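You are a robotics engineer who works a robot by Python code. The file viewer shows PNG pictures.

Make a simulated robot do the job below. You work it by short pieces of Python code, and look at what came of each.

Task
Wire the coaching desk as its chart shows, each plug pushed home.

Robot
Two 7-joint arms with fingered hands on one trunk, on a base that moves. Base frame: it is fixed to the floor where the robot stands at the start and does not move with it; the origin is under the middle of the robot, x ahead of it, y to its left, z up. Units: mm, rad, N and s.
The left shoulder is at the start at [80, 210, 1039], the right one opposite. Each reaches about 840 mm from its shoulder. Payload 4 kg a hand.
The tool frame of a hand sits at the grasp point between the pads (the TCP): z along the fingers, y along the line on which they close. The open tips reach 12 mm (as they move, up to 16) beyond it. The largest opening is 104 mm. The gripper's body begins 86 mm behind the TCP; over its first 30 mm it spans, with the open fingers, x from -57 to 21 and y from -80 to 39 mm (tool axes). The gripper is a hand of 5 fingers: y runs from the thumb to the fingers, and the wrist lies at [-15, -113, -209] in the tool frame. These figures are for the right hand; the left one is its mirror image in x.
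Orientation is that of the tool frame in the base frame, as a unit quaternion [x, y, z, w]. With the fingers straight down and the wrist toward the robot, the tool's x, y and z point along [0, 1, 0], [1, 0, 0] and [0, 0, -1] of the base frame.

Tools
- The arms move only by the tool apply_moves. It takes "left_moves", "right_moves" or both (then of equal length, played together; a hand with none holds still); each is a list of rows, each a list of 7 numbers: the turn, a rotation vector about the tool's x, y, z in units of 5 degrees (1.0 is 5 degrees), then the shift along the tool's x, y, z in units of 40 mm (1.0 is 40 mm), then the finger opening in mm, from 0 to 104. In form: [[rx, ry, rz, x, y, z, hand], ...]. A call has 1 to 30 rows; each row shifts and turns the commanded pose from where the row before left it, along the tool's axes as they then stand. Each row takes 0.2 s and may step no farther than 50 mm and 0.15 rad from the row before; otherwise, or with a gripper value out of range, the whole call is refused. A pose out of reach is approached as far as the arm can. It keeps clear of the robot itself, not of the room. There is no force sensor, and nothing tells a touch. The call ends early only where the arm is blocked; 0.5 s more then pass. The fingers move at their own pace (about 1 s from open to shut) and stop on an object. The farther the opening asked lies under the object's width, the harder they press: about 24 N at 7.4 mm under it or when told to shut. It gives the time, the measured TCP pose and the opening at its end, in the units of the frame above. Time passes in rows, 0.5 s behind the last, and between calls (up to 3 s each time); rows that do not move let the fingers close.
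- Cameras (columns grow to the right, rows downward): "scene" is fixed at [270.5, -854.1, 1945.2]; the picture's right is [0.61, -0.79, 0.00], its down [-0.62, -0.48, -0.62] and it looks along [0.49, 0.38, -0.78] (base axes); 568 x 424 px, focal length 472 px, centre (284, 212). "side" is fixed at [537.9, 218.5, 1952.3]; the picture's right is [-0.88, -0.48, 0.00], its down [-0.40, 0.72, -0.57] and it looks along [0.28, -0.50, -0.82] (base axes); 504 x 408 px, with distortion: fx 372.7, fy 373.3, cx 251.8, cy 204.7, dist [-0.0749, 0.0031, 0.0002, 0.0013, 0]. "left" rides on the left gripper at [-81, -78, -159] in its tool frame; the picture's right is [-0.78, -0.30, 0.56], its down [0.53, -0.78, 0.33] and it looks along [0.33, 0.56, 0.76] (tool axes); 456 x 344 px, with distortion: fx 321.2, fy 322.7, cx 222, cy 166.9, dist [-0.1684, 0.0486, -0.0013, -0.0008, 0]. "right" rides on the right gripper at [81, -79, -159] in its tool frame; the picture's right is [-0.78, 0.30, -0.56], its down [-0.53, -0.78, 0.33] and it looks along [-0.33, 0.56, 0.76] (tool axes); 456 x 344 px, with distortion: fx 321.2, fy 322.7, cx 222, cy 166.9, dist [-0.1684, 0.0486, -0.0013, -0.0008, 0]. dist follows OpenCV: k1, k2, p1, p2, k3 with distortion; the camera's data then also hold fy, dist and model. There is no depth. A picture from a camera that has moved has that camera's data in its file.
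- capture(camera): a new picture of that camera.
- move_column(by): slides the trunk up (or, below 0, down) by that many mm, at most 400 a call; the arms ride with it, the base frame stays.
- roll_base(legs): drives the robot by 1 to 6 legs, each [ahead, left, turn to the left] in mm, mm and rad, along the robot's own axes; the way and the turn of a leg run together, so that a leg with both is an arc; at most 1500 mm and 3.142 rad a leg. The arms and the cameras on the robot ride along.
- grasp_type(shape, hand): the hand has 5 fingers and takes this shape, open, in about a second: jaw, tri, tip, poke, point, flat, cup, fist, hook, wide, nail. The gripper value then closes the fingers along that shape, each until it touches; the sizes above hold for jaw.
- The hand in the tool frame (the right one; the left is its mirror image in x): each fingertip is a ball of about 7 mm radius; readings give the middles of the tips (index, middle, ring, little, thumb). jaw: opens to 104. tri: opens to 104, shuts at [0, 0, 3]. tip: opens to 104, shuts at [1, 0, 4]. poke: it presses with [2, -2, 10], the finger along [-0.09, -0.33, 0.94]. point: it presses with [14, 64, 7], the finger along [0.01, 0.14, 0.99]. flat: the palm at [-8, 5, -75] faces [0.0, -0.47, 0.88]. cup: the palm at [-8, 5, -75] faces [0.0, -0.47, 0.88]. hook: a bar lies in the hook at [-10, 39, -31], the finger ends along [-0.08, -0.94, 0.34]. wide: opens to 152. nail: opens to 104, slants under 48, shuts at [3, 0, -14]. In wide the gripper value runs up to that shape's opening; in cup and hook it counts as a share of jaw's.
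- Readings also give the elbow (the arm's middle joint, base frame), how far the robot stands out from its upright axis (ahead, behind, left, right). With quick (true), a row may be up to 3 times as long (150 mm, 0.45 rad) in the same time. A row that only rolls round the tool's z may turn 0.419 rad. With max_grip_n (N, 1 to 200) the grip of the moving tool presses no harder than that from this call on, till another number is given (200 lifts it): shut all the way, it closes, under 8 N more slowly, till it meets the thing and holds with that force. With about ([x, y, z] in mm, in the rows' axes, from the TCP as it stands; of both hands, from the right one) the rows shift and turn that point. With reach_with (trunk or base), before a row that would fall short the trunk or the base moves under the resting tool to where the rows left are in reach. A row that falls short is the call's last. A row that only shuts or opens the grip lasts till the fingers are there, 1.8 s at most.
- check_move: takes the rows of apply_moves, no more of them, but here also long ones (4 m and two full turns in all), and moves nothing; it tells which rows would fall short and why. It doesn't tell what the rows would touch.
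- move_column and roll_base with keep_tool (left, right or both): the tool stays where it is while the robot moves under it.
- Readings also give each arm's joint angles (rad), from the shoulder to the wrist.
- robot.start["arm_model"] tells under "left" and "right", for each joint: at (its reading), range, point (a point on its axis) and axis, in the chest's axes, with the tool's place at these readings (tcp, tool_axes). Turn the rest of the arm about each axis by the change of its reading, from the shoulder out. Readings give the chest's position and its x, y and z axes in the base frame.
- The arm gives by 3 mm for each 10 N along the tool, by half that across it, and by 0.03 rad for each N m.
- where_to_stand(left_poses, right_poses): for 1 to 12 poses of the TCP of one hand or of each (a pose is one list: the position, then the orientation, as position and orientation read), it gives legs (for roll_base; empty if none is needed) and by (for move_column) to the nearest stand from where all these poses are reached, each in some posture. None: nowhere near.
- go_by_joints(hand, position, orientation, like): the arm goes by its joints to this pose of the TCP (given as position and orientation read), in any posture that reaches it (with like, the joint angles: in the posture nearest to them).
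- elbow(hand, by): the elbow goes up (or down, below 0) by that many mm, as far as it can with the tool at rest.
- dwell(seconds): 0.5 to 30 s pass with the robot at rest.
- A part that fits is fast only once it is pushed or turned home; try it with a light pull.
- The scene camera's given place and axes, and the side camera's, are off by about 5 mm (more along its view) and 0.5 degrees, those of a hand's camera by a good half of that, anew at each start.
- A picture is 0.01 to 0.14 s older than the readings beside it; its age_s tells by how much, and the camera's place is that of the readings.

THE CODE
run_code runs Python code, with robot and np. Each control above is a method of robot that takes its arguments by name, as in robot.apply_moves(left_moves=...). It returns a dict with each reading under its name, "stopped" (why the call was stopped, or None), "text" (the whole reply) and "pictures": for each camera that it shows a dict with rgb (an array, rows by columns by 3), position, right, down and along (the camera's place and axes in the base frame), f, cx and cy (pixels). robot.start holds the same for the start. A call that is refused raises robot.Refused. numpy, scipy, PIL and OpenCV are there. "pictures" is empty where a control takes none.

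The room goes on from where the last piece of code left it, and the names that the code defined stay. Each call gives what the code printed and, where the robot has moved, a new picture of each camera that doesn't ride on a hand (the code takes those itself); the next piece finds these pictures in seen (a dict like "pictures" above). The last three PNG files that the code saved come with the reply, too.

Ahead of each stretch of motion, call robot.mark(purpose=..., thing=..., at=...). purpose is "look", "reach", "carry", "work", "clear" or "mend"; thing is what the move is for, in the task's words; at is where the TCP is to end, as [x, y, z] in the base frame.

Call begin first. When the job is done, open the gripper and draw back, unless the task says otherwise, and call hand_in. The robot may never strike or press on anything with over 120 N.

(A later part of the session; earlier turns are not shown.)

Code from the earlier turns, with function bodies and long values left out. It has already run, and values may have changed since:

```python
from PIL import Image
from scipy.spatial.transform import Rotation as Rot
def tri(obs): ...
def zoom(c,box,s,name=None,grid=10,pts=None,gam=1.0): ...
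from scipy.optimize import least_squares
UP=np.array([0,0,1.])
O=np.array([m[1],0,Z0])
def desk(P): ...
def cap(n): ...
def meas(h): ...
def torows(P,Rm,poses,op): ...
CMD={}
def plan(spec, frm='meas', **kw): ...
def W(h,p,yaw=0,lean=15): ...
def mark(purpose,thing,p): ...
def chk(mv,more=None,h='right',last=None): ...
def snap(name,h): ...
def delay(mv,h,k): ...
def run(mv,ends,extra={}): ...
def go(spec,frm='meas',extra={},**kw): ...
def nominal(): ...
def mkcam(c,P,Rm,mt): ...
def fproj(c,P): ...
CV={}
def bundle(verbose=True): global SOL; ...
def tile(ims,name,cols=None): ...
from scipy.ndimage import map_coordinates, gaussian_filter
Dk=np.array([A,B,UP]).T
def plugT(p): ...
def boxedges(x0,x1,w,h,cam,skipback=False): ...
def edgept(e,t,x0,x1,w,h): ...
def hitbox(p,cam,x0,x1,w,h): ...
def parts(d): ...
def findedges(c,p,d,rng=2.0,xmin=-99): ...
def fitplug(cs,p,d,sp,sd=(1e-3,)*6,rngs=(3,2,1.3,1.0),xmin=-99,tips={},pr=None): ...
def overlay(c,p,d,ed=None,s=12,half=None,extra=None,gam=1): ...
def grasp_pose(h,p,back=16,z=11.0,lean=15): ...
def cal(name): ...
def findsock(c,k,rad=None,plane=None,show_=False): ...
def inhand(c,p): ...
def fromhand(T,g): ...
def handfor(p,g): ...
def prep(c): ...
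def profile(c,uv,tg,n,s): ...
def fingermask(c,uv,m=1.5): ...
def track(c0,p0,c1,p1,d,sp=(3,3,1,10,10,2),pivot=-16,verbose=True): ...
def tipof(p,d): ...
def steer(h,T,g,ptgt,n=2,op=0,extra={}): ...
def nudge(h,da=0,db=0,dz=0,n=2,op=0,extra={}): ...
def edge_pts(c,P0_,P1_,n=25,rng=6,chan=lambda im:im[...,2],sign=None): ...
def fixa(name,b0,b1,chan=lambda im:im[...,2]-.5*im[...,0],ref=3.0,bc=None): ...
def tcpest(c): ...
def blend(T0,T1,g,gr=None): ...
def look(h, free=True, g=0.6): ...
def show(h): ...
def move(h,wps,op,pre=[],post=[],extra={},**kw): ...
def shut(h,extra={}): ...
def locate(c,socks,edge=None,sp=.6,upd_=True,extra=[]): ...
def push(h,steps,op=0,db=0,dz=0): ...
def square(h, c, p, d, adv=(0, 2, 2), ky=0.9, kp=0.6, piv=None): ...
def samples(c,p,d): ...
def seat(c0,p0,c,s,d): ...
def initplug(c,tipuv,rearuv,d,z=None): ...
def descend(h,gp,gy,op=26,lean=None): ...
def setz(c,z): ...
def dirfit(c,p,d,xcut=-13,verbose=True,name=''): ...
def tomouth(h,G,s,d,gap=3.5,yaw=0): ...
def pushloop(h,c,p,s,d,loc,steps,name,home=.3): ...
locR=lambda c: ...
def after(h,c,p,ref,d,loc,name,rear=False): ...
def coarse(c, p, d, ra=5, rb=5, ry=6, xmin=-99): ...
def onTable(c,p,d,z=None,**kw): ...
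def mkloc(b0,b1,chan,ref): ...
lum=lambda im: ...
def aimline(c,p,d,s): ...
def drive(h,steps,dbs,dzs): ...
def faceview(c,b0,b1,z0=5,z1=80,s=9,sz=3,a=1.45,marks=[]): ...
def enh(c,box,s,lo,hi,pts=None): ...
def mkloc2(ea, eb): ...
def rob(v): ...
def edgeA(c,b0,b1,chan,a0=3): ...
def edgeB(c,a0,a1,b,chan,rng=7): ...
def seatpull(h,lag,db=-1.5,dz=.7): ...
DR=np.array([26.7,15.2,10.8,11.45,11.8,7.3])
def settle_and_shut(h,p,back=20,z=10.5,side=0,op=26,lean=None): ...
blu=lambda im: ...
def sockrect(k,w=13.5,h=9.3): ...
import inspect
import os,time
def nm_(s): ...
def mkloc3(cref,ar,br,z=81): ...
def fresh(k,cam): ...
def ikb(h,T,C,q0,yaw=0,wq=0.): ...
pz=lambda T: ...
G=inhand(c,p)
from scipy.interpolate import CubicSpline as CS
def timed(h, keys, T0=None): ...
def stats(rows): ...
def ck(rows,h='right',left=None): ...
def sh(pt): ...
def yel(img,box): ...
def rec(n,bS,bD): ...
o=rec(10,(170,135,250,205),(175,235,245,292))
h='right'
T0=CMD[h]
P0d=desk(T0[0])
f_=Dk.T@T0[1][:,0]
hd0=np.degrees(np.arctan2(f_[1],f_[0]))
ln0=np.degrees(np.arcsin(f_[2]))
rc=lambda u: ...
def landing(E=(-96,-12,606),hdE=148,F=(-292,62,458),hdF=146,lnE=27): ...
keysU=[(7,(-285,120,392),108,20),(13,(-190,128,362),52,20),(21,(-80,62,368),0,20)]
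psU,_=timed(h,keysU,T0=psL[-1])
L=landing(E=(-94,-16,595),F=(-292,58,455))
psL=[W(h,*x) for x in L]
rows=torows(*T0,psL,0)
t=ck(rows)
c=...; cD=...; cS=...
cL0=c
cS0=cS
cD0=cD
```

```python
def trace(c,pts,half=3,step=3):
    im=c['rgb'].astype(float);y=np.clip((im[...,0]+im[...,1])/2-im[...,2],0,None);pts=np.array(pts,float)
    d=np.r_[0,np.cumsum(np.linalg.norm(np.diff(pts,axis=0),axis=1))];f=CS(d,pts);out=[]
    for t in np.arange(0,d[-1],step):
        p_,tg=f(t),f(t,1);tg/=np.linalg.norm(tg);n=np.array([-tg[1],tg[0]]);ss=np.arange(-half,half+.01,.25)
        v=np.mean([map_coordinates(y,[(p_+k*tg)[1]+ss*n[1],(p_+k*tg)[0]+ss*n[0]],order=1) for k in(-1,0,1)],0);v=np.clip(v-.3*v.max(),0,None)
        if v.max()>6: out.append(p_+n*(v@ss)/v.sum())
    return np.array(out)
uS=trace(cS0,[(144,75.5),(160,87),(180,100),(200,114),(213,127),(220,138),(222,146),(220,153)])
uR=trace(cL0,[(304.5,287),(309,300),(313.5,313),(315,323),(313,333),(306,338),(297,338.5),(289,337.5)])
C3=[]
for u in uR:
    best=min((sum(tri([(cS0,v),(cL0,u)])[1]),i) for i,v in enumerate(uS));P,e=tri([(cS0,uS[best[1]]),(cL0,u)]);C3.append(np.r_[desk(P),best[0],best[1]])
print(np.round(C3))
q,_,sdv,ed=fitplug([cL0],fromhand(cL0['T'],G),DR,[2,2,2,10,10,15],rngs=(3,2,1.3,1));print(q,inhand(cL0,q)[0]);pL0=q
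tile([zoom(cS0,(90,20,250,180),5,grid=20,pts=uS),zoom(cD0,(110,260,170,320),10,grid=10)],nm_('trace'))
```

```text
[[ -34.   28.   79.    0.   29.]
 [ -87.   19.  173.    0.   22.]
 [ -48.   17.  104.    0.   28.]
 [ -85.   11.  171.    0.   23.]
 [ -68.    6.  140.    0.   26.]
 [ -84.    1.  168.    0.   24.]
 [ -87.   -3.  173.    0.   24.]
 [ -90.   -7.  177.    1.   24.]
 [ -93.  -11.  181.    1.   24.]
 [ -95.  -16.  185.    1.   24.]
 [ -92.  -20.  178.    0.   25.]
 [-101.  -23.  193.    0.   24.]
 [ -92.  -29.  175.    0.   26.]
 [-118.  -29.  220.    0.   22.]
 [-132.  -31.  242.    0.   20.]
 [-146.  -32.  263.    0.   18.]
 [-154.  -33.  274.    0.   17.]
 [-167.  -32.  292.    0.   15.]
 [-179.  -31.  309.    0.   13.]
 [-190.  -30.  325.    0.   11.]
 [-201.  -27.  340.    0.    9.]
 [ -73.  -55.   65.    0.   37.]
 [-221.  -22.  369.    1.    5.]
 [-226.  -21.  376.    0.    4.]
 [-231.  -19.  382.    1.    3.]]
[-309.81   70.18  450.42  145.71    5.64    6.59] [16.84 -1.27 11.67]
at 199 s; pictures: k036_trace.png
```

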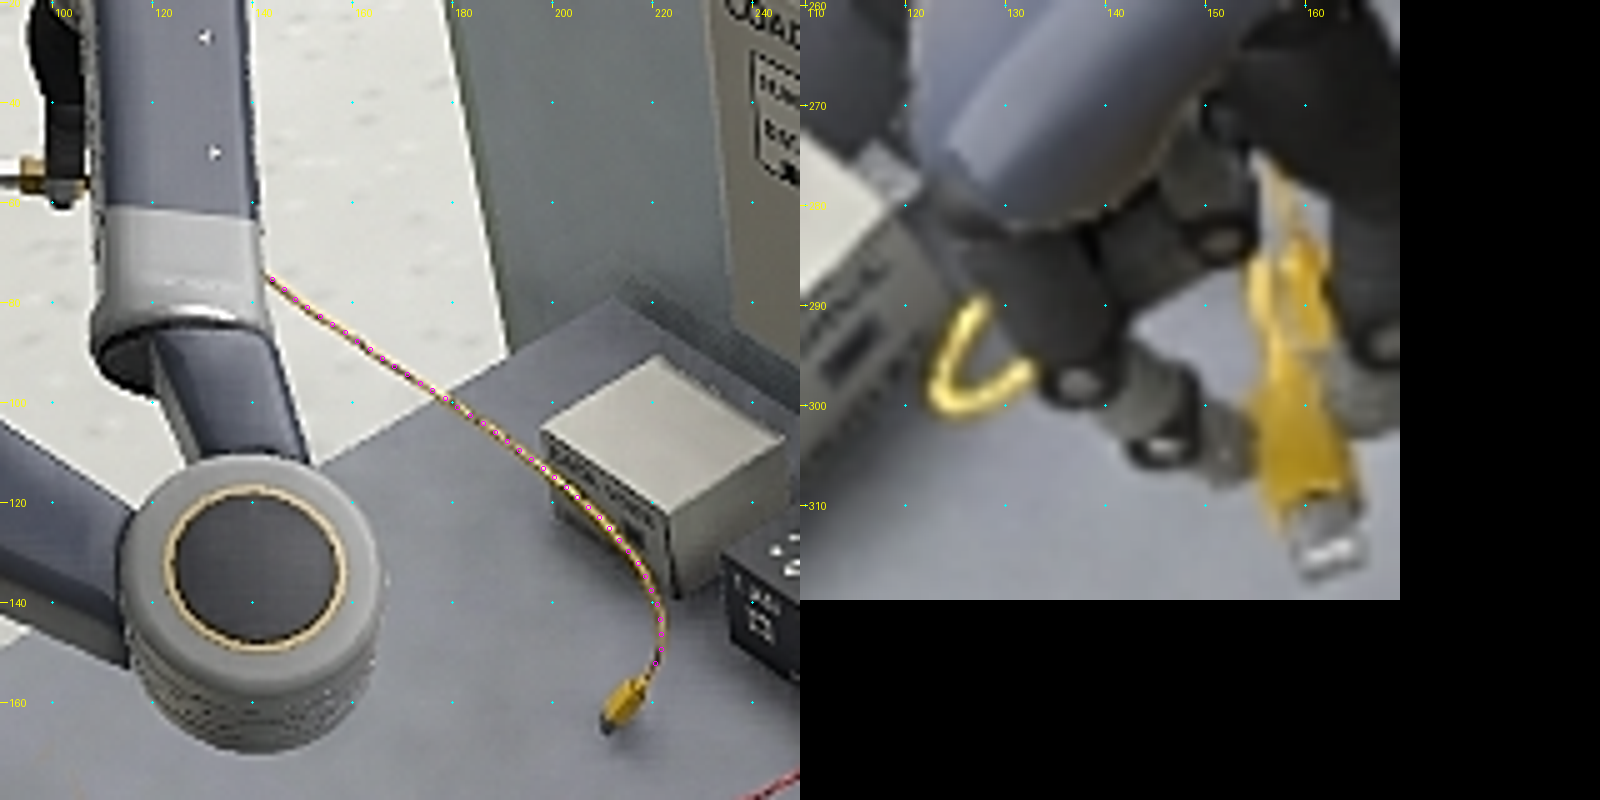

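```python
cS1=dict(CV['S']);
# initial lay of the cord (desk a,b), from the held plug to the free one, read from the top views
U0=np.array([(85,-921),(40,-913),(0,-907),(-50,-902),(-95,-899),(-125,-889),(-141,-865),(-143,-840),(-131,-812),(-105,-801),(-60,-809),(0,-826),(50,-835),(98,-842)],float)
d_=np.r_[0,np.cumsum(np.linalg.norm(np.diff(U0,axis=0),axis=1))];fU=CS(d_,U0);print('len',d_[-1])
NS=18
def restang(f):
    X=fU(np.linspace(0,d_[-1],NS+1));hd=np.unwrap(np.r_[np.radians(180-8.5),np.arctan2(*np.diff(X,axis=0).T[::-1]),np.radians(-8.5)]);return np.diff(hd)*f
print(np.round(np.degrees(restang(1))))
BODY=np.array([(x,y,z) for x in(13,39.7) for y in(-7.6,7.6) for z in(-5.4,5.4)]+[(52.5,y,z) for y in(-5.2,5.2) for z in(-3.2,3.2)],float)
MPT=np.array([(29+x,y,z) for x in(-10,10) for y in(-4,4) for z in(-3,3)],float)
def skew(r):
    S=np.zeros(r.shape+(3,));S[...,0,1]=-r[...,2];S[...,0,2]=r[...,1];S[...,1,0]=r[...,2];S[...,1,2]=-r[...,0];S[...,2,0]=-r[...,1];S[...,2,1]=r[...,0];return S
class Rod:
    def __init__(s,EI=850,gj=.8,wc=.3,f=1.,Lc=545,mu=.6,mc=.6):
        s.l=Lc/NS;s.K=np.array([gj,1,1])*EI/s.l;s.rest=Rot.from_rotvec(np.outer(restang(f),[0,0,1])).as_matrix();s.rel=s.rest.copy()
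        s.m=np.r_[np.full(NS,wc/NS),np.full(8,1/8),np.zeros(12)];s.rad=np.r_[np.full(NS,2.3),np.full(8,-99),np.zeros(12)];s.mu=np.r_[np.full(NS,mc),np.full(20,mu)]
        s.bi=np.r_[np.arange(NS),np.full(20,NS)];s.mask=(np.arange(NS+1)[None]<=s.bi[:,None]);s.mx=np.maximum.outer(np.arange(NS+1),np.arange(NS+1));s.v=0;s.N=np.zeros(NS+20)
    def copy(s):
        import copy;return copy.deepcopy(s)
    def setbase(s,p):
        Q,S=plugT(p);S=Dk.T@S;s.P0=desk(Q)-S[:,0]*39.7;s.R0=S*[-1,-1,1]
    def fk(s):
        R=np.empty((NS+1,3,3));r=s.R0
        for j in range(NS+1): r=r@s.rel[j];R[j]=r
        X=s.P0+np.r_[np.zeros((1,3)),np.cumsum(R[:-1,:,0]*s.l,0)];s.R,s.X=R,X
        return np.r_[X[1:],X[-1]+MPT@R[-1].T,X[-1]+BODY@R[-1].T]
    def step(s,p,dt=.02,it=3,damp=0,pin=None,table=True):
        x0=s.fk();s.setbase(p);xt=x0+s.v*dt*(1-damp);kin=s.m/9810/dt**2
        for k in range(it):
            x=s.fk();R,X=s.R,s.X;F=kin[:,None]*(xt-x);F[:,2]-=s.m;Kp=np.repeat(kin[:,None],3,1)
            if table:
                pen=s.rad+1.4-x[:,2];on=pen>0;kc=np.where(s.bi<NS,.05,.6);Nn=np.where(on,kc*pen,0);F[:,2]+=Nn;Kp[:,2]+=np.where(pen>-.05,kc,0)
                s.N=.6*s.N+.4*np.minimum(Nn,1.5);dx=(x-x0)[:,:2];kt=s.mu*s.N/np.maximum(np.linalg.norm(dx,axis=1),.01);F[:,:2]-=kt[:,None]*dx;Kp[:,:2]+=kt[:,None]
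            if pin is not None:
                e=pin-x[-4:].mean(0);e*=min(1,4/np.linalg.norm(e));F[-4:]+=.1*e;Kp[-4:]+=.1
            r=(x[:,None]-X[None])*s.mask[...,None];J=-skew(r).transpose(0,2,1,3).reshape(-1,3*(NS+1))
            u=Rot.from_matrix(s.rest.transpose(0,2,1)@s.rel).as_rotvec();g=J.T@F.ravel()-np.einsum('jab,jb->ja',R,u*s.K).ravel()
            H=J.T@(J*Kp.ravel()[:,None]);M=np.einsum('pa,pjb->jab',F,r);Gm=np.trace(M,axis1=1,axis2=2)[:,None,None]*np.eye(3)-.5*(M+M.transpose(0,2,1))
            H+=Gm[s.mx].transpose(0,2,1,3).reshape(H.shape);Kw=np.einsum('jab,b,jcb->jac',R,s.K*1.3,R)
            for j in range(NS+1): H[3*j:3*j+3,3*j:3*j+3]+=Kw[j]
            d=np.linalg.solve(H,g).reshape(-1,3);d*=min(1,.08/(np.abs(d).max()+1e-12))
            s.rel=s.rel@Rot.from_rotvec(np.einsum('jba,jb->ja',R,d)).as_matrix()
        x=s.fk();s.v=(x-x0)/dt;s.x=x
    def plug(s):
        R=s.R[-1];e=Rot.from_matrix(R).as_euler('ZYX',degrees=True);return np.round(np.r_[s.X[-1]+R[:,0]*39.7,e[0],-e[1],e[2]])
    def curve(s): return np.r_[s.X,[s.X[-1]+s.R[-1][:,0]*t for t in(13,26,39.7,52.5)]]
def hang(p,**kw):
    r=Rod(**kw);r.rel=np.tile(np.eye(3),(NS+1,1,1));r.rel[:3]=Rot.from_rotvec([0,.44,0]).as_matrix();r.setbase(p)
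    for i in range(60): r.step(p,dt=.12,it=2,damp=1,table=False)
    return r
GH=inhand(cL0,pL0);pH=fromhand(T0,GH);print(pH)
t0=time.time()
for kw in [dict(f=0),dict(f=.5),dict(f=1),dict(f=1,EI=500),dict(f=1,EI=1300)]:
    r=hang(pH,**kw);print(kw,np.round(r.curve()[-3]),np.round(np.degrees(np.arctan2(r.R[-1][1,2],r.R[-1][0,2]))),np.abs(r.v).max().round(2))
print(time.time()-t0)
r=hang(pH,f=1);r0=hang(pH,f=0)
Wc=lambda X:O+X@Dk.T
cSh=dict(cS0,rgb=o[9][2]);cDh=dict(cD0,rgb=o[6][3])
tile([zoom(cSh,(160,0,260,200),4,grid=20,pts=np.r_[fproj(cS0,Wc(r.curve()))]),zoom(cDh,(160,110,260,280),5,grid=20,pts=fproj(cD0,Wc(r.curve()))),zoom(cDh,(160,110,260,280),5,grid=20,pts=fproj(cD0,Wc(r0.curve())))],nm_('hangfit'))
```

```text
len 533.1223850297918
[ -2.   1.   1.   2.   3.  -0. -11. -35. -33. -29. -44. -30. -11.   1.   3.   3.   2.   0.  -0.]
[-234.03 -117.12  679.64  124.81   13.97    6.51]
{'f': 0} [-201. -165.  102.] -49.0 0.0
{'f': 0.5} [-202. -165.  103.] -49.0 0.0
{'f': 1} [-202. -166.  104.] -49.0 0.0
{'f': 1, 'EI': 500} [-205. -160.  102.] -49.0 0.0
{'f': 1, 'EI': 1300} [-199. -172.  108.] -49.0 0.0
0.8726060390472412
at 199 s; pictures: k037_hangfit.png
```

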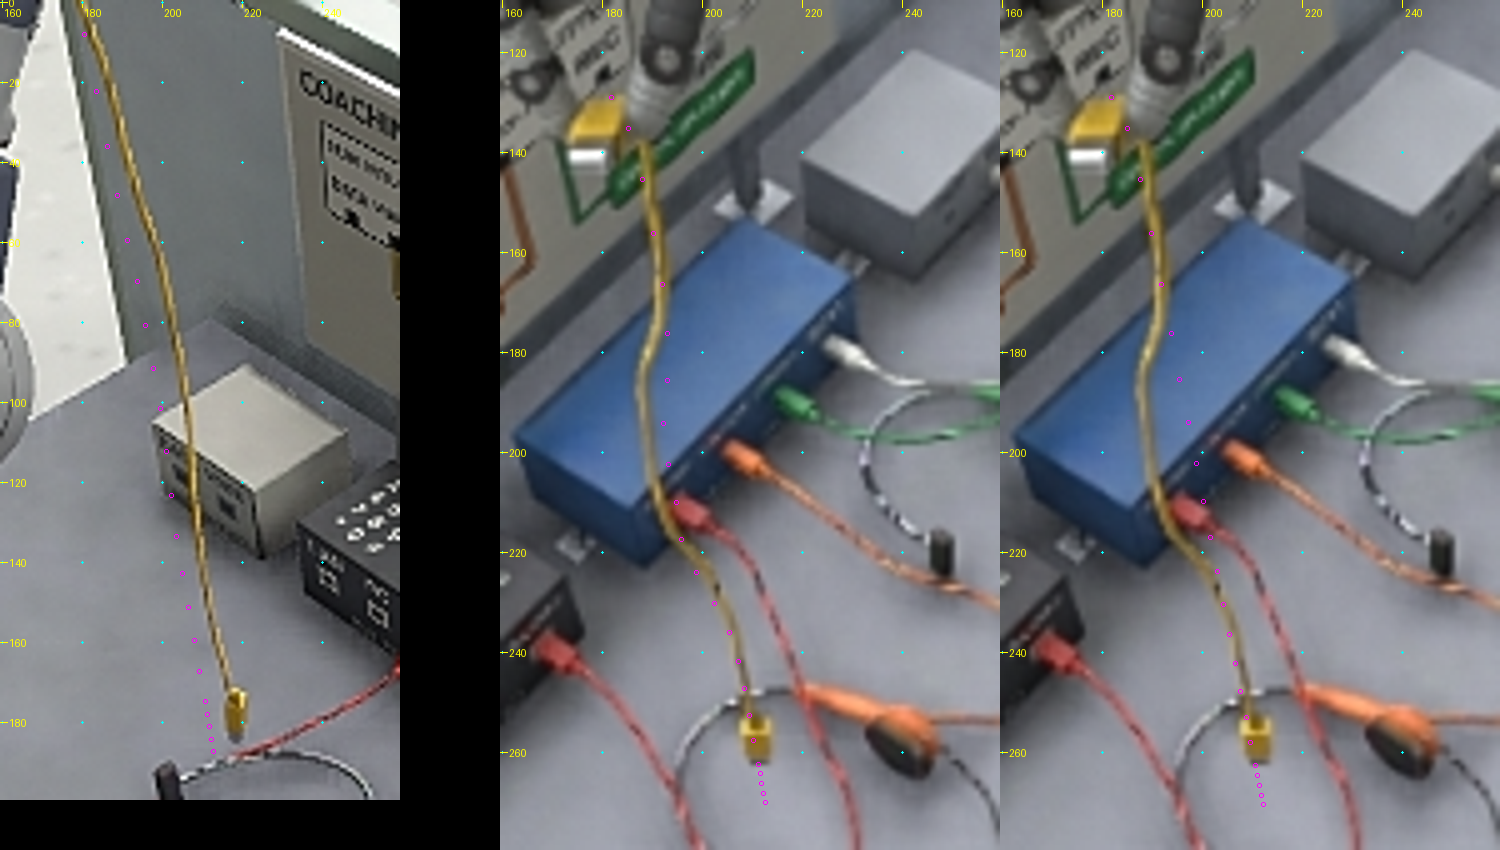

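```python
uSh=trace(cSh,[(180,2),(188,25),(198,60),(204,90),(208,130),(212,152),(217,168)],half=4)
uDh=trace(cDh,[(189,141),(191.5,165),(189,183),(190,203),(194,215),(202,226),(208,242),(209.5,250)],half=3)
def dcurve(c,cv,u):
    t=np.r_[0,np.cumsum(np.linalg.norm(np.diff(cv,axis=0),axis=1))];q=fproj(c,Wc(CS(t,cv)(np.linspace(0,t[-1],500))))
    return np.linalg.norm(u[:,None]-q[None],axis=2).min(1)
def stand(pin=np.array([-105,-29,3.]),**kw):
    p1=fromhand(psL[13],GH);r=hang(p1,**kw);n0=r.x[-4:].mean(0)
    for i in range(1,61):
        u=min(1,i/40);T=psL[13+int(round(u*16))] if u<1 else cL0['T']
        # lean the plug the way it was seen to go
        tg=n0+min(1,u*2)*(pin-n0)+np.array([-25,20,0])*np.sin(np.pi*min(1,u*1.3))
        r.step(fromhand(T,GH),dt=.08,it=2,damp=1,pin=tg,table=False)
    return r
for EI in (1500,2500,4000):
  for wc in (.2,.6):
    for f in (.6,1):
        kw=dict(EI=EI,wc=wc,f=f,Lc=533);r=hang(pH,**kw);r2=stand(**kw)
        print(kw,np.round(r.curve()[-3]),'hang rms',np.round([np.sqrt(np.mean(dcurve(c_,r.curve(),u)**2)) for c_,u in((cS0,uSh),(cD0,uDh))],1),'stand rear',np.round(r2.curve()[-4]),np.round([np.sqrt(np.mean(dcurve(c_,r2.curve(),u)**2)) for c_,u in((cS0,uS),(cL0,uR))],1),r2.plug()[3:])
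```

```text
{'EI': 1500, 'wc': 0.2, 'f': 0.6, 'Lc': 533} [-195. -175.  119.] hang rms [1.5 2.3] stand rear [-98.  17.  69.] [13.2 18.1] [128. -84.  44.]
{'EI': 1500, 'wc': 0.2, 'f': 1, 'Lc': 533} [-196. -175.  123.] hang rms [1.1 0.6] stand rear [-249.   32.   42.] [28.3 34. ] [ -98.  -35. -138.]
{'EI': 1500, 'wc': 0.6, 'f': 0.6, 'Lc': 533} [-199. -171.  117.] hang rms [3.4 2.6] stand rear [-153.  -89.   47.] [ 4.9 17.6] [120. -54.  36.]
{'EI': 1500, 'wc': 0.6, 'f': 1, 'Lc': 533} [-200. -172.  120.] hang rms [3.1 1.1] stand rear [-120.   37.   36.] [15.9 13.3] [-113.  -27.   29.]
{'EI': 2500, 'wc': 0.2, 'f': 0.6, 'Lc': 533} [-189. -186.  125.] hang rms [4.2 1.8] stand rear [-175.  -86.   88.] [10.6 14.5] [164. -27. 150.]
{'EI': 2500, 'wc': 0.2, 'f': 1, 'Lc': 533} [-251. -199.  137.] hang rms [5.3 8. ] stand rear [-253. -109.   97.] [14.9 14.7] [147. -51. -53.]
{'EI': 2500, 'wc': 0.6, 'f': 0.6, 'Lc': 533} [-194. -181.  122.] hang rms [1.6 1.9] stand rear [-124.   -2.   37.] [19.  38.3] [-71. -36. 156.]
{'EI': 2500, 'wc': 0.6, 'f': 1, 'Lc': 533} [-196. -182.  127.] hang rms [2.  1.6] stand rear [-110.  -96.  139.] [ 8.9 18.4] [-143.  -49.  -42.]
{'EI': 4000, 'wc': 0.2, 'f': 0.6, 'Lc': 533} [-182. -199.  133.] hang rms [10.1  3.2] stand rear [-112.    5.  116.] [17.  27.3] [ -7. -41. 168.]
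{'EI': 4000, 'wc': 0.2, 'f': 1, 'Lc': 533} [-268. -202.  155.] hang rms [ 8.8 10. ] stand rear [-141.  -21.   57.] [25.9 42.6] [-16. -36.  19.]
{'EI': 4000, 'wc': 0.6, 'f': 0.6, 'Lc': 533} [-189. -193.  128.] hang rms [6.5 2.5] stand rear [-143. -120.  228.] [11.2 20.6] [168.  -3.  43.]
{'EI': 4000, 'wc': 0.6, 'f': 1, 'Lc': 533} [-274. -197.  149.] hang rms [7.8 8.9] stand rear [-170.   10.   66.] [27.  64.9] [ -91.  -48. -147.]
at 199 s; pictures: none, as the robot has not moved
```

```python
def play(r,Ts,Tstart,G_,sub=12,damp=.004,hold=5,log=None,it=3):
    Ts=[Tstart]+list(Ts)+[Ts[-1]]*hold
    for k in range(1,len(Ts)):
        for i in range(1,sub+1): r.step(fromhand(blend(Ts[k-1],Ts[k],i/sub),G_),dt=.2/sub,it=it,damp=damp)
        if log is not None: log.append((r.plug(),r.curve().copy()))
    return r
def hang(p,**kw):
    r=Rod(**kw);r.rel=np.tile(np.eye(3),(NS+1,1,1));r.rel[:3]=Rot.from_rotvec([0,.44,0]).as_matrix();r.setbase(p)
    for i in range(150): r.step(p,dt=.04,it=1,damp=.3,table=False)
    r.v=0;return r
def score(r2): return np.round(r2.curve()[[-1,-4]]).ravel(),np.round([np.sqrt(np.mean(dcurve(c_,r2.curve(),u)**2)) for c_,u in((cS0,uS),(cL0,uR))],1),r2.plug()[3:]
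t0=time.time();RS={}
for EI,wc in ((1500,.25),(2000,.35),(2400,.5)):
    kw=dict(EI=EI,wc=wc,f=1,Lc=535,gj=1,mu=.6);r=hang(pH,**kw)
    print(kw,np.round(r.curve()[-3]),'hang rms',np.round([np.sqrt(np.mean(dcurve(c_,r.curve(),u)**2)) for c_,u in((cS0,uSh),(cD0,uDh))],1))
    lg=[];play(r,psL,T0,GH,log=lg);print('   ',*score(r),np.abs(r.v).max().round(1));RS[EI]=r
print(time.time()-t0)
```

```text
{'EI': 1500, 'wc': 0.25, 'f': 1, 'Lc': 535, 'gj': 1, 'mu': 0.6} [-197. -175.  120.] hang rms [1.4 0.7]
    [-196. -246.  198. -194. -207.  196.] [18.7 40.3] [-93.   3. -97.] 582.4
{'EI': 2000, 'wc': 0.35, 'f': 1, 'Lc': 535, 'gj': 1, 'mu': 0.6} [-195. -180.  124.] hang rms [1.5 1.1]
    [-640.  -88.  122. -603.  -83.  137.] [62.  62.1] [-172.  -22.  -77.] 695.0
{'EI': 2400, 'wc': 0.5, 'f': 1, 'Lc': 535, 'gj': 1, 'mu': 0.6} [-195. -182.  125.] hang rms [2.2 1.6]
    [-35. 231. 143. -52. 198. 157.] [23.4 17. ] [ 62. -21. -85.] 668.3
10.006951332092285
at 199 s; pictures: none, as the robot has not moved
```

```python
from scipy.linalg import cho_factor,cho_solve
def _step(s,p,dt=.02,it=8,damp=0,pin=None,table=True):
    x0=s.fk();s.setbase(p);xt=x0+s.v*dt*(1-damp);kin=s.m/9810/dt**2;kc=np.where(s.bi<NS,.05,.6)*table;fN=s.mu*s.N;eps=.02
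    def en():
        x=s.fk();u=Rot.from_matrix(s.rest.transpose(0,2,1)@s.rel).as_rotvec();pen=np.maximum(s.rad+1.4-x[:,2],0);dx=np.sqrt(((x-x0)[:,:2]**2).sum(1)+eps**2)
        E=.5*kin@((x-xt)**2).sum(1)+s.m@x[:,2]+.5*(u*u*s.K).sum()+.5*kc@pen**2+fN@dx
        if pin is not None: E+=.2*((x[-4:].mean(0)-pin)**2).sum()
        return E,x,u,pen,dx
    E,x,u,pen,dx=en()
    for k in range(it):
        R,X=s.R,s.X;F=kin[:,None]*(xt-x);F[:,2]+=kc*pen-s.m;Kp=np.repeat(kin[:,None],3,1);Kp[:,2]+=kc*(pen>0)
        kt=fN/dx;F[:,:2]-=kt[:,None]*(x-x0)[:,:2];Kp[:,:2]+=kt[:,None]
        if pin is not None: F[-4:]+=.1*(pin-x[-4:].mean(0));Kp[-4:]+=.1
        r=(x[:,None]-X[None])*s.mask[...,None];J=-skew(r).transpose(0,2,1,3).reshape(-1,3*(NS+1))
        g=J.T@F.ravel()-np.einsum('jab,jb->ja',R,u*s.K).ravel()
        H=J.T@(J*Kp.ravel()[:,None]);H[np.diag_indices_from(H)]+=s.K[1]
        M=np.einsum('pa,pjb->jab',F,r);Gm=np.trace(M,axis1=1,axis2=2)[:,None,None]*np.eye(3)-.5*(M+M.transpose(0,2,1))
        try: d=cho_solve(cho_factor(H+Gm[s.mx].transpose(0,2,1,3).reshape(H.shape)),g)
        except Exception: d=np.linalg.solve(H,g)
        dec=d@g;d=np.einsum('jba,jb->ja',R,d.reshape(-1,3));al=min(1,.2/(np.abs(d).max()+1e-12));rel=s.rel
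        for t in range(8):
            s.rel=rel@Rot.from_rotvec(d*al).as_matrix();o_=en()
            if o_[0]<E: break
            al*=.4
        E,x,u,pen,dx=o_
        if dec<2e-4: break
    s.N=.5*s.N+.5*np.minimum(kc*pen,2);s.v=(x-x0)/dt;s.x=x
Rod.step=_step
def play(r,Ts,Tstart,G_,sub=10,damp=.004,hold=5,log=None,it=12):
    Ts=[Tstart]+list(Ts)+[Ts[-1]]*hold
    for k in range(1,len(Ts)):
        for i in range(1,sub+1): r.step(fromhand(blend(Ts[k-1],Ts[k],i/sub),G_),dt=.2/sub,it=it,damp=damp)
        if log is not None: log.append((r.plug(),r.curve().copy()))
    return r
t0=time.time();RS={}
for EI,wc in ((1500,.25),(2000,.35),(2400,.5)):
    kw=dict(EI=EI,wc=wc,f=1,Lc=535,gj=1,mu=.6);r=hang(pH,**kw)
    lg=[];play(r,psL,T0,GH,log=lg);print(kw,*score(r),np.abs(r.v).max().round(1));RS[EI]=r
    print([tuple(map(int,l[0][[0,1,2,3,4]])) for l in lg[14::3]])
print(time.time()-t0)
```

```text
{'EI': 1500, 'wc': 0.25, 'f': 1, 'Lc': 535, 'gj': 1, 'mu': 0.6} [ -73.  -41.    4. -109.  -28.   11.] [27.7 30.9] [-20. -10.  -1.] 3.8
[(-71, -43, 14, -13, -88), (-72, -42, 14, -16, -87), (-73, -42, 14, -22, -80), (-84, -37, 8, -25, -21), (-85, -37, 7, -21, -12), (-85, -37, 6, -21, -10), (-85, -37, 6, -21, -10)]
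{'EI': 2000, 'wc': 0.35, 'f': 1, 'Lc': 535, 'gj': 1, 'mu': 0.6} [ -79.  -42.    4. -115.  -29.   13.] [28.6 32.7] [-20. -14.  -3.] 3.5
[(-68, -46, 16, -34, -89), (-78, -43, 14, -23, -87), (-79, -43, 14, -26, -82), (-87, -38, 11, -30, -41), (-90, -38, 8, -21, -19), (-90, -38, 7, -20, -14), (-90, -38, 7, -20, -14)]
{'EI': 2400, 'wc': 0.5, 'f': 1, 'Lc': 535, 'gj': 1, 'mu': 0.6} [ -82.  -43.    4. -119.  -32.   14.] [30.2 34.3] [-17. -15.  -5.] 2.1
[(-67, -48, 18, -39, -89), (-82, -44, 14, -13, -88), (-83, -43, 14, -27, -82), (-90, -39, 12, -31, -44), (-93, -40, 8, -16, -19), (-94, -39, 7, -17, -15), (-94, -39, 7, -17, -15)]
11.24364447593689
at 199 s; pictures: none, as the robot has not moved
```

```python
def stand(pin=np.array([-104,-29,4.]),side=np.array([-30,25,0]),**kw):
    r=hang(fromhand(psL[13],GH),**kw);n0=r.x[-4:].mean(0);Ts=psL[13:]+[cL0['T']]*8
    for i,T in enumerate(Ts):
        u=min(1,i/16)
        for k in range(4):
            tg=n0+min(1,u*2.5)*(pin-n0)+side*np.sin(np.pi*min(1,u*1.3))*2
            r.step(fromhand(T,GH),dt=.05,it=8,damp=.5,pin=tg,table=False)
    return r
for EI,wc in ((1500,.25),(2000,.35),(2400,.5)):
  for side in ([-30,25,0],[-30,-10,0],[0,35,0]):
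    kw=dict(EI=EI,wc=wc,f=1,Lc=535,gj=1,mu=.8);r=stand(side=np.array(side),**kw);print(EI,side,*score(r),np.abs(r.v).max().round(1));RS[EI,side[1]]=r
```

```text
1500 [-30, 25, 0] [-104.  -29.    2. -140.  -14.    4.] [34.  43.5] [-23.  -4. -45.] 0.1
1500 [-30, -10, 0] [-104.  -29.    2. -140.  -14.    4.] [34.  43.5] [-23.  -4. -45.] 0.1
1500 [0, 35, 0] [-104.  -29.    2. -140.  -14.    4.] [34.  43.5] [-23.  -4. -45.] 0.1
2000 [-30, 25, 0] [-104.  -29.    2. -139.  -14.   10.] [34.3 43.4] [-24. -13. -54.] 0.1
2000 [-30, -10, 0] [-104.  -29.    2. -139.  -14.   10.] [34.3 43.4] [-24. -13. -54.] 0.1
2000 [0, 35, 0] [-104.  -29.    2. -139.  -14.   10.] [34.3 43.4] [-24. -13. -54.] 0.1
2400 [-30, 25, 0] [-104.  -29.    2. -139.  -15.   12.] [34.6 43.8] [-22. -15. -57.] 0.1
2400 [-30, -10, 0] [-104.  -29.    2. -139.  -15.   12.] [34.6 43.8] [-22. -15. -57.] 0.1
2400 [0, 35, 0] [-104.  -29.    2. -139.  -15.   12.] [34.6 43.8] [-22. -15. -57.] 0.1
at 199 s; pictures: none, as the robot has not moved
```

```python
src=inspect.getsource(_step).replace("if pin is not None: E+=.2*((x[-4:].mean(0)-pin)**2).sum()","if pin is not None: E+=.2*((x[-4:].mean(0)-pin)**2).sum()\n        if pin2 is not None: E+=.2*((x[-12:-8].mean(0)-pin2)**2).sum()").replace("        r=(x[:,None]","        if pin2 is not None: F[-12:-8]+=.1*(pin2-x[-12:-8].mean(0));Kp[-12:-8]+=.1\n        r=(x[:,None]").replace("pin=None,","pin=None,pin2=None,")
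exec(src);Rod.step=_step
NOSE=np.array([-104,-29,3.]);AX=np.array([17,-17,39.5]);AX/=np.linalg.norm(AX)
def stand(**kw):
    r=hang(fromhand(psL[13],GH),**kw);n0=r.x[-4:].mean(0);Ts=psL[13:]+[cL0['T']]*3
    for i,T in enumerate(Ts):
        u=min(1,i/5);tg=n0+u*(NOSE-n0);ax=UP*(1-u)+u*AX
        for k in range(3): r.step(fromhand(T,GH),dt=.05,it=8,damp=.5,pin=tg,pin2=tg+39.5*ax,table=False)
    s1=score(r)
    for k in range(40): r.step(fromhand(T,GH),dt=.05,it=8,damp=.5,pin=NOSE,table=False)
    return r,s1
for EI,wc,Lc in ((1500,.25,535),(2000,.35,535),(2400,.5,535),(2400,.5,520),(3500,1,530),(5000,2,530)):
    kw=dict(EI=EI,wc=wc,f=1,Lc=Lc,gj=1,mu=.8);r,s1=stand(**kw);rh=hang(pH,**kw);print(EI,Lc,s1[1],s1[2],'released',*score(r),np.abs(r.v).max().round(1),'hang',np.round(rh.curve()[-3]),np.round([np.sqrt(np.mean(dcurve(c_,rh.curve(),u)**2)) for c_,u in((cS0,uSh),(cD0,uDh))],1));RS[EI,Lc]=r
r=RS[2400,535];cv=r.curve()
tile([zoom(cS0,(90,20,250,180),4,grid=20,pts=fproj(cS0,Wc(cv))),zoom(cL0,(240,244,340,344),6,grid=20,pts=fproj(cL0,Wc(cv))),zoom(cD0,(110,260,170,320),6,grid=10,pts=fproj(cD0,Wc(cv)))],nm_('standfit'))
```

```text
1500 535 [14.7 11.4] [ 134.  -61. -158.] released [-104.  -29.    1. -140.  -14.    4.] [34.1 43.6] [-23.  -4. -45.] 0.4 hang [-197. -175.  120.] [1.4 0.7]
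2000 535 [14.4 11.2] [ 134.  -62. -160.] released [-104.  -29.    1. -139.  -14.   10.] [34.3 43.5] [-24. -13. -53.] 0.3 hang [-195. -180.  124.] [1.5 1.1]
2400 535 [12.6 10. ] [ 134.  -62. -169.] released [-104.  -29.    1. -139.  -15.   11.] [34.7 43.9] [-22. -16. -56.] 0.9 hang [-195. -182.  125.] [2.2 1.6]
2400 520 [9.1 6.3] [134. -63. 176.] released [-104.  -29.    1. -137.  -15.   16.] [33.6 43.5] [-22. -23. -52.] 0.5 hang [-195. -183.  141.] [2.4 2. ]
3500 530 [3.8 4.5] [134. -64. 151.] released [-104.  -29.    0. -139.  -18.   14.] [35.1 44.6] [-18. -20. -59.] 0.7 hang [-197. -188.  134.] [3.3 2.7]
5000 530 [16.7 25. ] [128. -67.  77.] released [-104.  -29.   -0. -140.  -20.   11.] [35.8 45.5] [-14. -17. -58.] 0.1 hang [-202. -190.  135.] [3.  3.2]
at 199 s; pictures: k038_standfit.png
```

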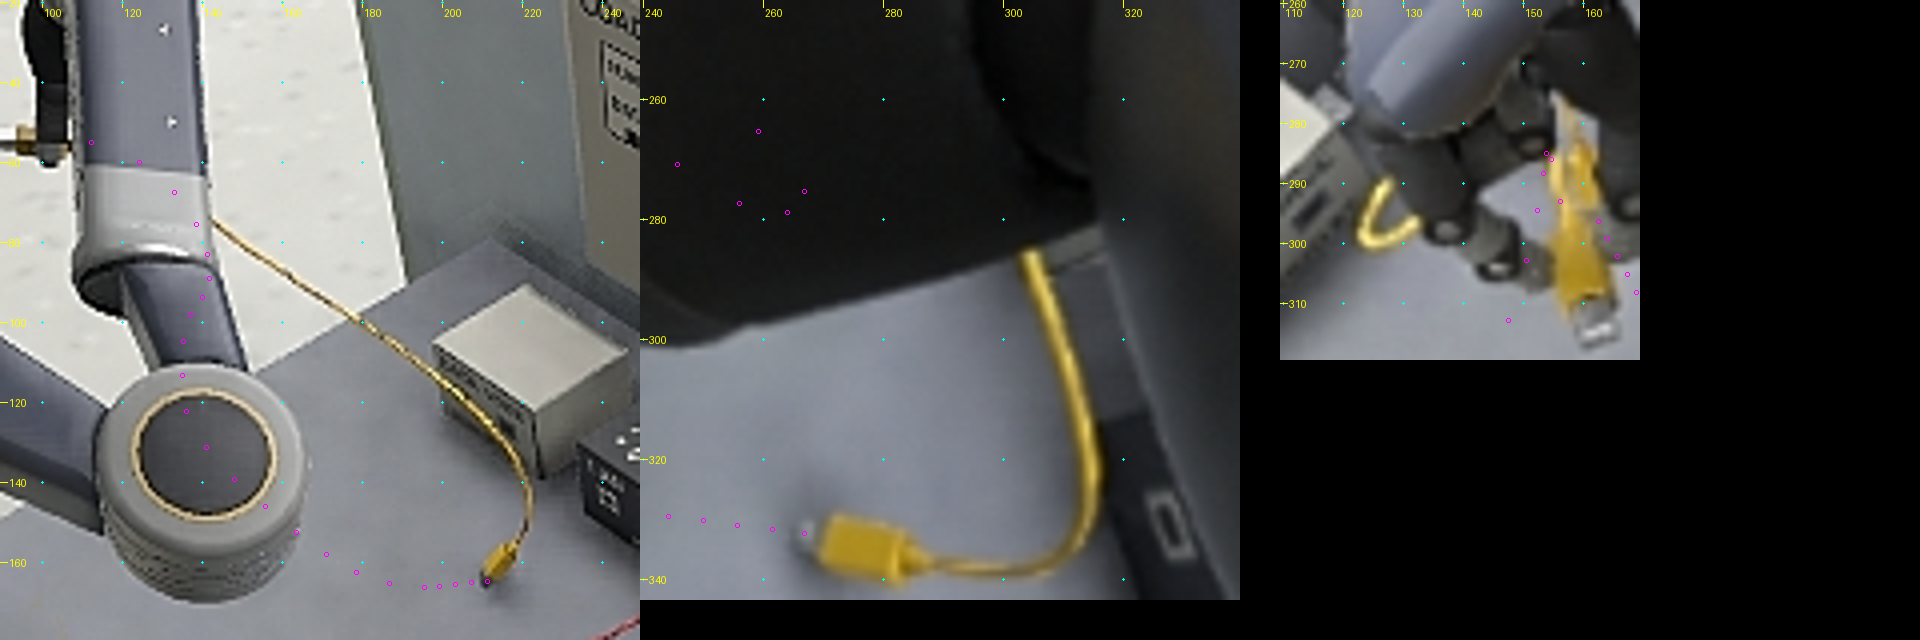

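```python
def stand(ax=AX,nose=NOSE,rel=40,**kw):
    r=hang(fromhand(psL[13],GH),**kw);n0=r.x[-4:].mean(0);Ts=psL[13:]+[cL0['T']]*3
    for i,T in enumerate(Ts):
        u=min(1,i/5);tg=n0+u*(nose-n0);a_=UP*(1-u)+u*ax;a_=a_/np.linalg.norm(a_)
        for k in range(3): r.step(fromhand(T,GH),dt=.05,it=8,damp=.5,pin=tg+UP*2*(i<len(Ts)-3),pin2=tg+UP*2*(i<len(Ts)-3)+39.5*a_,table=(i>=len(Ts)-3))
    s1=score(r);r.N[-4:]=np.maximum(r.N[-4:],.3)*(r.x[-4:,2]<2.5)
    for k in range(rel): r.step(fromhand(T,GH),dt=.04,it=14,damp=.3)
    return r,s1
for EI,wc,Lc in ((2800,.7,528),(3200,.7,532),(3200,1.,525),(3600,1.,535),(3600,1.4,525),(4200,1.6,530)):
    kw=dict(EI=EI,wc=wc,f=1,Lc=Lc,gj=1,mu=1.);r,s1=stand(**kw);rh=hang(pH,**kw);print(EI,wc,Lc,s1[1],s1[2],'released',*score(r),np.abs(r.v).max().round(1),'hang',np.round(rh.curve()[-3]),np.round([np.sqrt(np.mean(dcurve(c_,rh.curve(),u)**2)) for c_,u in((cS0,uSh),(cD0,uDh))],1));RS[EI,Lc]=r
r,_=stand(rel=0,EI=3200,wc=.8,Lc=530,gj=1,mu=1);cv=r.curve()
tile([zoom(cS0,(90,20,250,180),4,grid=20,pts=fproj(cS0,Wc(cv))),zoom(cL0,(250,254,340,344),5,grid=20,pts=fproj(cL0,Wc(cv))),zoom(cD0,(110,260,170,320),6,grid=10,pts=fproj(cD0,Wc(cv)))],nm_('standfit'))
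```

```text
2800 0.7 528 [8.4 6.2] [135. -62. 176.] released [-103.  -28.    4. -139.  -17.   15.] [33.2 43. ] [-18. -17.  -7.] 3.0 hang [-196. -184.  134.] [2.6 2.1]
3200 0.7 532 [11.5  9. ] [ 134.  -62. -175.] released [-101.  -28.    3. -137.  -19.   17.] [32.8 41.9] [-15. -21. -10.] 4.7 hang [-195. -188.  132.] [4.  2.8]
3200 1.0 525 [3.3 5.9] [135. -63. 152.] released [-105.  -28.    4. -141.  -18.   14.] [34.1 44.4] [-16. -16.  -7.] 3.1 hang [-198. -185.  137.] [2.5 2.4]
3600 1.0 535 [7.  4.5] [135. -62. 173.] released [-103.  -28.    4. -139.  -18.   15.] [34.1 43.4] [-15. -17. -10.] 3.3 hang [-197. -188.  129.] [3.5 2.8]
3600 1.4 525 [12.6 19.7] [133. -63. 109.] released [-108.  -31.    4. -145.  -24.   13.] [35.  45.8] [-11. -14.  -6.] 0.6 hang [-200. -185.  137.] [2.  2.4]
4200 1.6 530 [11.5 17.8] [133. -64. 118.] released [-107.  -31.    4. -145.  -22.   13.] [35.3 45.8] [-13. -14.  -7.] 2.3 hang [-201. -188.  133.] [2.6 2.8]
at 199 s; pictures: k039_standfit.png
```

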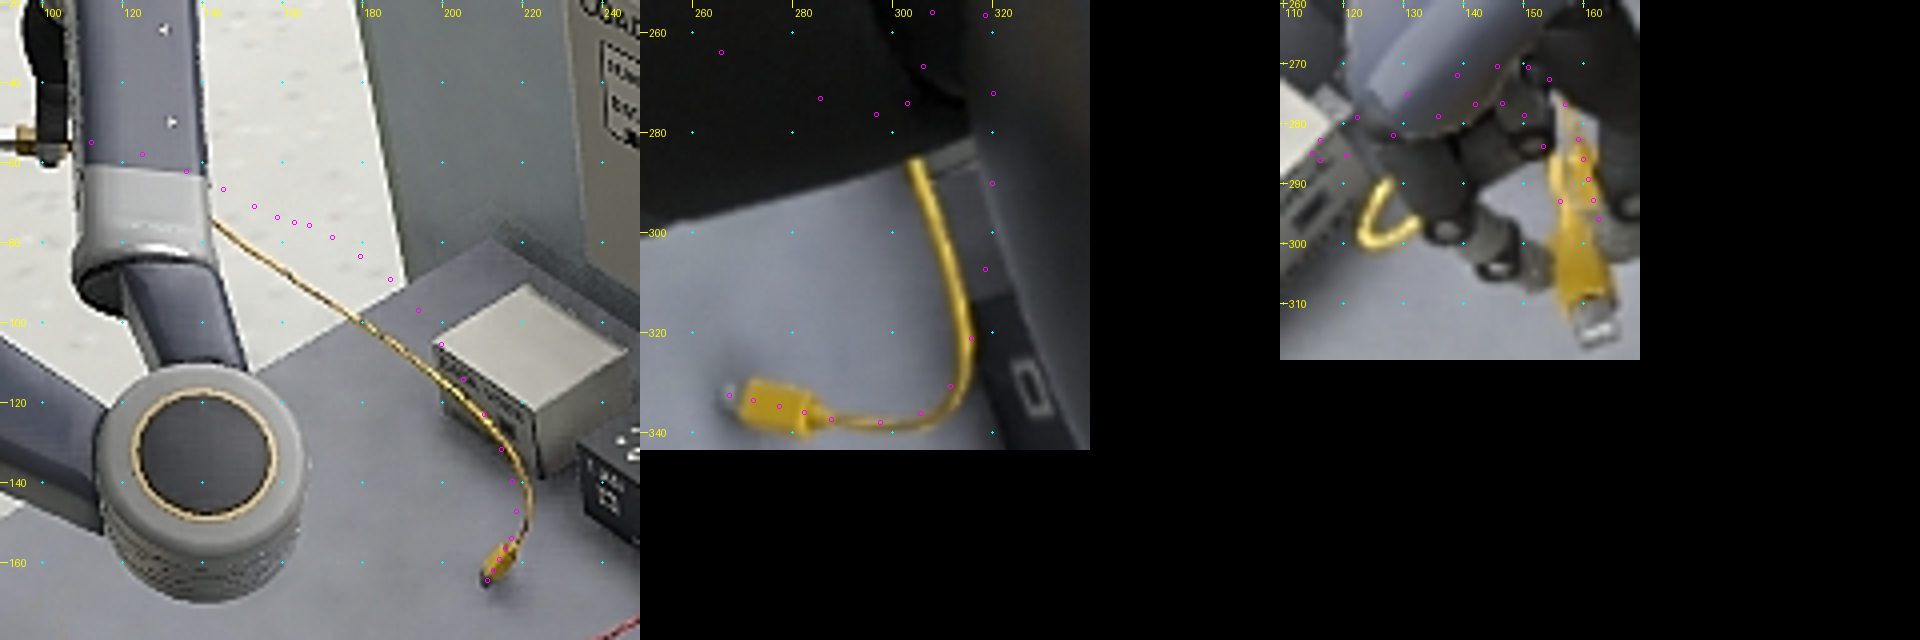

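```python
src2=src.replace("if pin2 is not None: E+=","if hinge is not None: E+=.1*((x[[-3,-1]]-hinge)**2).sum()\n        if pin2 is not None: E+=").replace("        r=(x[:,None]","        if hinge is not None: F[[-3,-1]]+=.2*(hinge-x[[-3,-1]]);Kp[[-3,-1]]+=.2\n        r=(x[:,None]").replace("pin2=None,","pin2=None,hinge=None,")
exec(src2);Rod.step=_step
uD=np.array([(127.5,289.5),(124.5,294),(123,298.5),(126,300),(132,296.7)])
def stand2(lean=-40,nose=np.array([-103,-29,1.4]),**kw):
    r=hang(fromhand(psL[13],GH),**kw);n0=r.x[-4:].mean(0);Ts=psL[13:]+[cL0['T']]*2;l_=np.radians(lean);ax=np.array([np.cos(l_)*.55,np.sin(l_)*.55,.835])
    yv=np.array([-np.sin(l_),np.cos(l_),0]);hg=np.array([nose-5.2*yv,nose+5.2*yv])
    for i,T in enumerate(Ts):
        u=min(1,i/5);tg=n0+u*(nose+2*UP-n0);a_=UP*(1-u)+u*ax;a_=a_/np.linalg.norm(a_)
        for k in range(2): r.step(fromhand(T,GH),dt=.05,it=8,damp=.5,pin=tg,pin2=tg+39.5*a_,table=False,hinge=hg if i>6 else None)
    for k in range(30): r.step(fromhand(T,GH),dt=.06,it=8,damp=.6,table=False,hinge=hg)
    r.hg=hg;return r
for EI,wc,f in ((1800,.3,1),(1800,.3,.7),(1800,.3,.4),(2400,.6,1),(2400,.6,.7),(2400,.6,.4),(3600,1.4,1),(3600,1.4,.7)):
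    kw=dict(EI=EI,wc=wc,f=f,Lc=533,gj=1,mu=1.);r=stand2(**kw);rh=hang(pH,**kw);print(EI,wc,f,*score(r),np.round(dcurve(cD0,r.curve(),uD).mean(),1),np.abs(r.v).max().round(1),'hang',np.round(rh.curve()[-3]),np.round([np.sqrt(np.mean(dcurve(c_,rh.curve(),u)**2)) for c_,u in((cS0,uSh),(cD0,uDh))],1));RS[EI,f]=r
```

```text
1800 0.3 1 [-104.  -29.   -4. -137.  -10.    3.] [31.9 43.3] [-30. -11.  -7.] 19.0 0.0 hang [-195. -178.  124.] [1.1 0.8]
1800 0.3 0.7 [-103.  -30.   -4. -137.  -10.   -4.] [32.4 43. ] [-30.  -0.  -8.] 23.4 0.1 hang [-195. -177.  121.] [1.1 1.5]
1800 0.3 0.4 [-105.  -27.    0. -117.  -62.   14.] [ 6.5 12.1] [ 71. -21. 117.] 29.8 97.9 hang [-194. -177.  119.] [1.3 3.3]
2400 0.6 1 [-104.  -29.   -4. -139.  -13.    3.] [33.8 44.5] [-25. -11. -11.] 23.7 0.2 hang [-196. -181.  127.] [1.7 1.5]
2400 0.6 0.7 [-103.  -30.   -4. -139.  -12.   -4.] [33.7 44.2] [-26.  -1. -10.] 26.9 5.1 hang [-195. -180.  123.] [1.4 1.4]
2400 0.6 0.4 [-103.  -30.   -4. -141.  -22.   -9.] [32.2 43.3] [-12.   7.  -5.] 29.8 252.1 hang [-194. -179.  120.] [1.4 3.2]
3600 1.4 1 [-104.  -30.   -4. -140.  -18.    2.] [35.4 45.8] [-19.  -9. -16.] 29.2 0.3 hang [-200. -185.  128.] [1.9 2.2]
3600 1.4 0.7 [-103.  -30.   -5. -140.  -15.   -5.] [34.8 45.6] [-21.  -0. -13.] 29.7 11.0 hang [-197. -183.  123.] [1.5 1.6]
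at 199 s; pictures: none, as the robot has not moved
```

```python
r=RS[1800,1];rb=Rod(Lc=533);rb.setbase(pL0);l=533/NS
def chain(y):
    d=np.c_[np.cos(y[:,1])*np.cos(y[:,0]),np.cos(y[:,1])*np.sin(y[:,0]),np.sin(y[:,1])]
    X=rb.P0+np.r_[np.zeros((1,3)),np.cumsum(d[:-1]*l,0)];return np.r_[X,[X[-1]+d[-1]*t for t in(13,26,39.7,52.5)]],d
def sdist(c,cv,u):
    t=np.r_[0,np.cumsum(np.linalg.norm(np.diff(cv,axis=0),axis=1))];q=fproj(c,Wc(CS(t,cv)(np.linspace(0,t[-1],900))))
    i=np.clip(np.linalg.norm(u[:,None]-q[None],axis=2).argmin(1),1,898);tg=q[i+1]-q[i-1];tg/=np.linalg.norm(tg,axis=1)[:,None];e=u-q[i]
    return np.sign(tg[:,0]*e[:,1]-tg[:,1]*e[:,0])*np.linalg.norm(e,axis=1)*0+(tg[:,0]*e[:,1]-tg[:,1]*e[:,0]),np.maximum(np.abs((tg*e).sum(1))-.5,0)
K3=np.array([rb.P0,(-240,35,430),(-170,40,300),(-90,25,170),(-62,-30,90),(-82,-48,45),(-104,-29,4)],float);t_=np.r_[0,np.cumsum(np.linalg.norm(np.diff(K3,axis=0),axis=1))]
Xi=CS(t_,K3)(np.r_[np.arange(NS+1)*l,585.5]/585.5*t_[-1]);di=np.diff(Xi,axis=0);di/=np.linalg.norm(di,axis=1)[:,None]
def res3(y):
    d=y.reshape(-1,3);n=np.linalg.norm(d,axis=1);d=d/n[:,None]
    X=rb.P0+np.r_[np.zeros((1,3)),np.cumsum(d[:-1]*l,0)];cv=np.r_[X,[X[-1]+d[-1]*t for t in(13,26,39.7,52.5)]];res3.cv=cv;res3.d=d
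    k=np.diff(np.r_[[rb.R0[:,0]],d],axis=0)
    o_=[n-1,np.diff(k,axis=0).ravel()/.15,k.ravel()/.6,[(cv[-1,2]-3.5)/1.5]]
    for c_,u,sg in((cS0,uS,.7),(cL0,uR,.7),(cD0,uD,.7)): o_+=[x/sg for x in sdist(c_,cv,u)]
    o_+=[(fproj(cS0,Wc(cv[[-1,-3]]))-[(210.6,165.8),(214,160.3)]).ravel()/.5,(fproj(cL0,Wc(cv[[-1,-3]]))-[(266,332.5),(276.5,335)]).ravel()/.5]
    return np.concatenate(o_)
s3=least_squares(res3,di.ravel(),max_nfev=40);res3(s3.x);cv3=res3.cv.copy();d3=res3.d.copy();print(s3.cost)
ang=np.degrees(np.arccos(np.clip((np.r_[[rb.R0[:,0]],d3[:-1]]*d3).sum(1),-1,1)))
for x,a in zip(cv3,np.r_[ang,0,0,0,0]): print(np.round(x),round(a))
tile([zoom(cS0,(90,20,250,180),4,grid=20,pts=fproj(cS0,Wc(cv3))),zoom(cL0,(250,254,340,344),5,grid=20,pts=fproj(cL0,Wc(cv3))),zoom(cD0,(110,260,170,320),6,grid=10,pts=fproj(cD0,Wc(cv3)))],nm_('fit3d'))
```

```text
14.870305203492077
[-277.   48.  447.] 28
[-256.   36.  430.] 21
[-239.   30.  407.] 15
[-225.   30.  381.] 11
[-211.   36.  355.] 8
[-197.   46.  331.] 4
[-181.   57.  309.] 2
[-165.   67.  286.] 7
[-148.   74.  262.] 13
[-131.   74.  238.] 17
[-115.   65.  215.] 19
[-100.   48.  196.] 15
[-91.  25. 180.] 7
[-83.  -1. 166.] 6
[-77. -24. 150.] 15
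[-72. -43. 128.] 20
[-70. -54. 100.] 21
[-73. -55.  71.] 20
[-82. -48.  43.] 14
[-89. -44.  33.] 0
[-95. -39.  23.] 0
[-101.  -34.   12.] 0
[-107.  -29.    2.] 0
at 199 s; pictures: k040_fit3d.png
```

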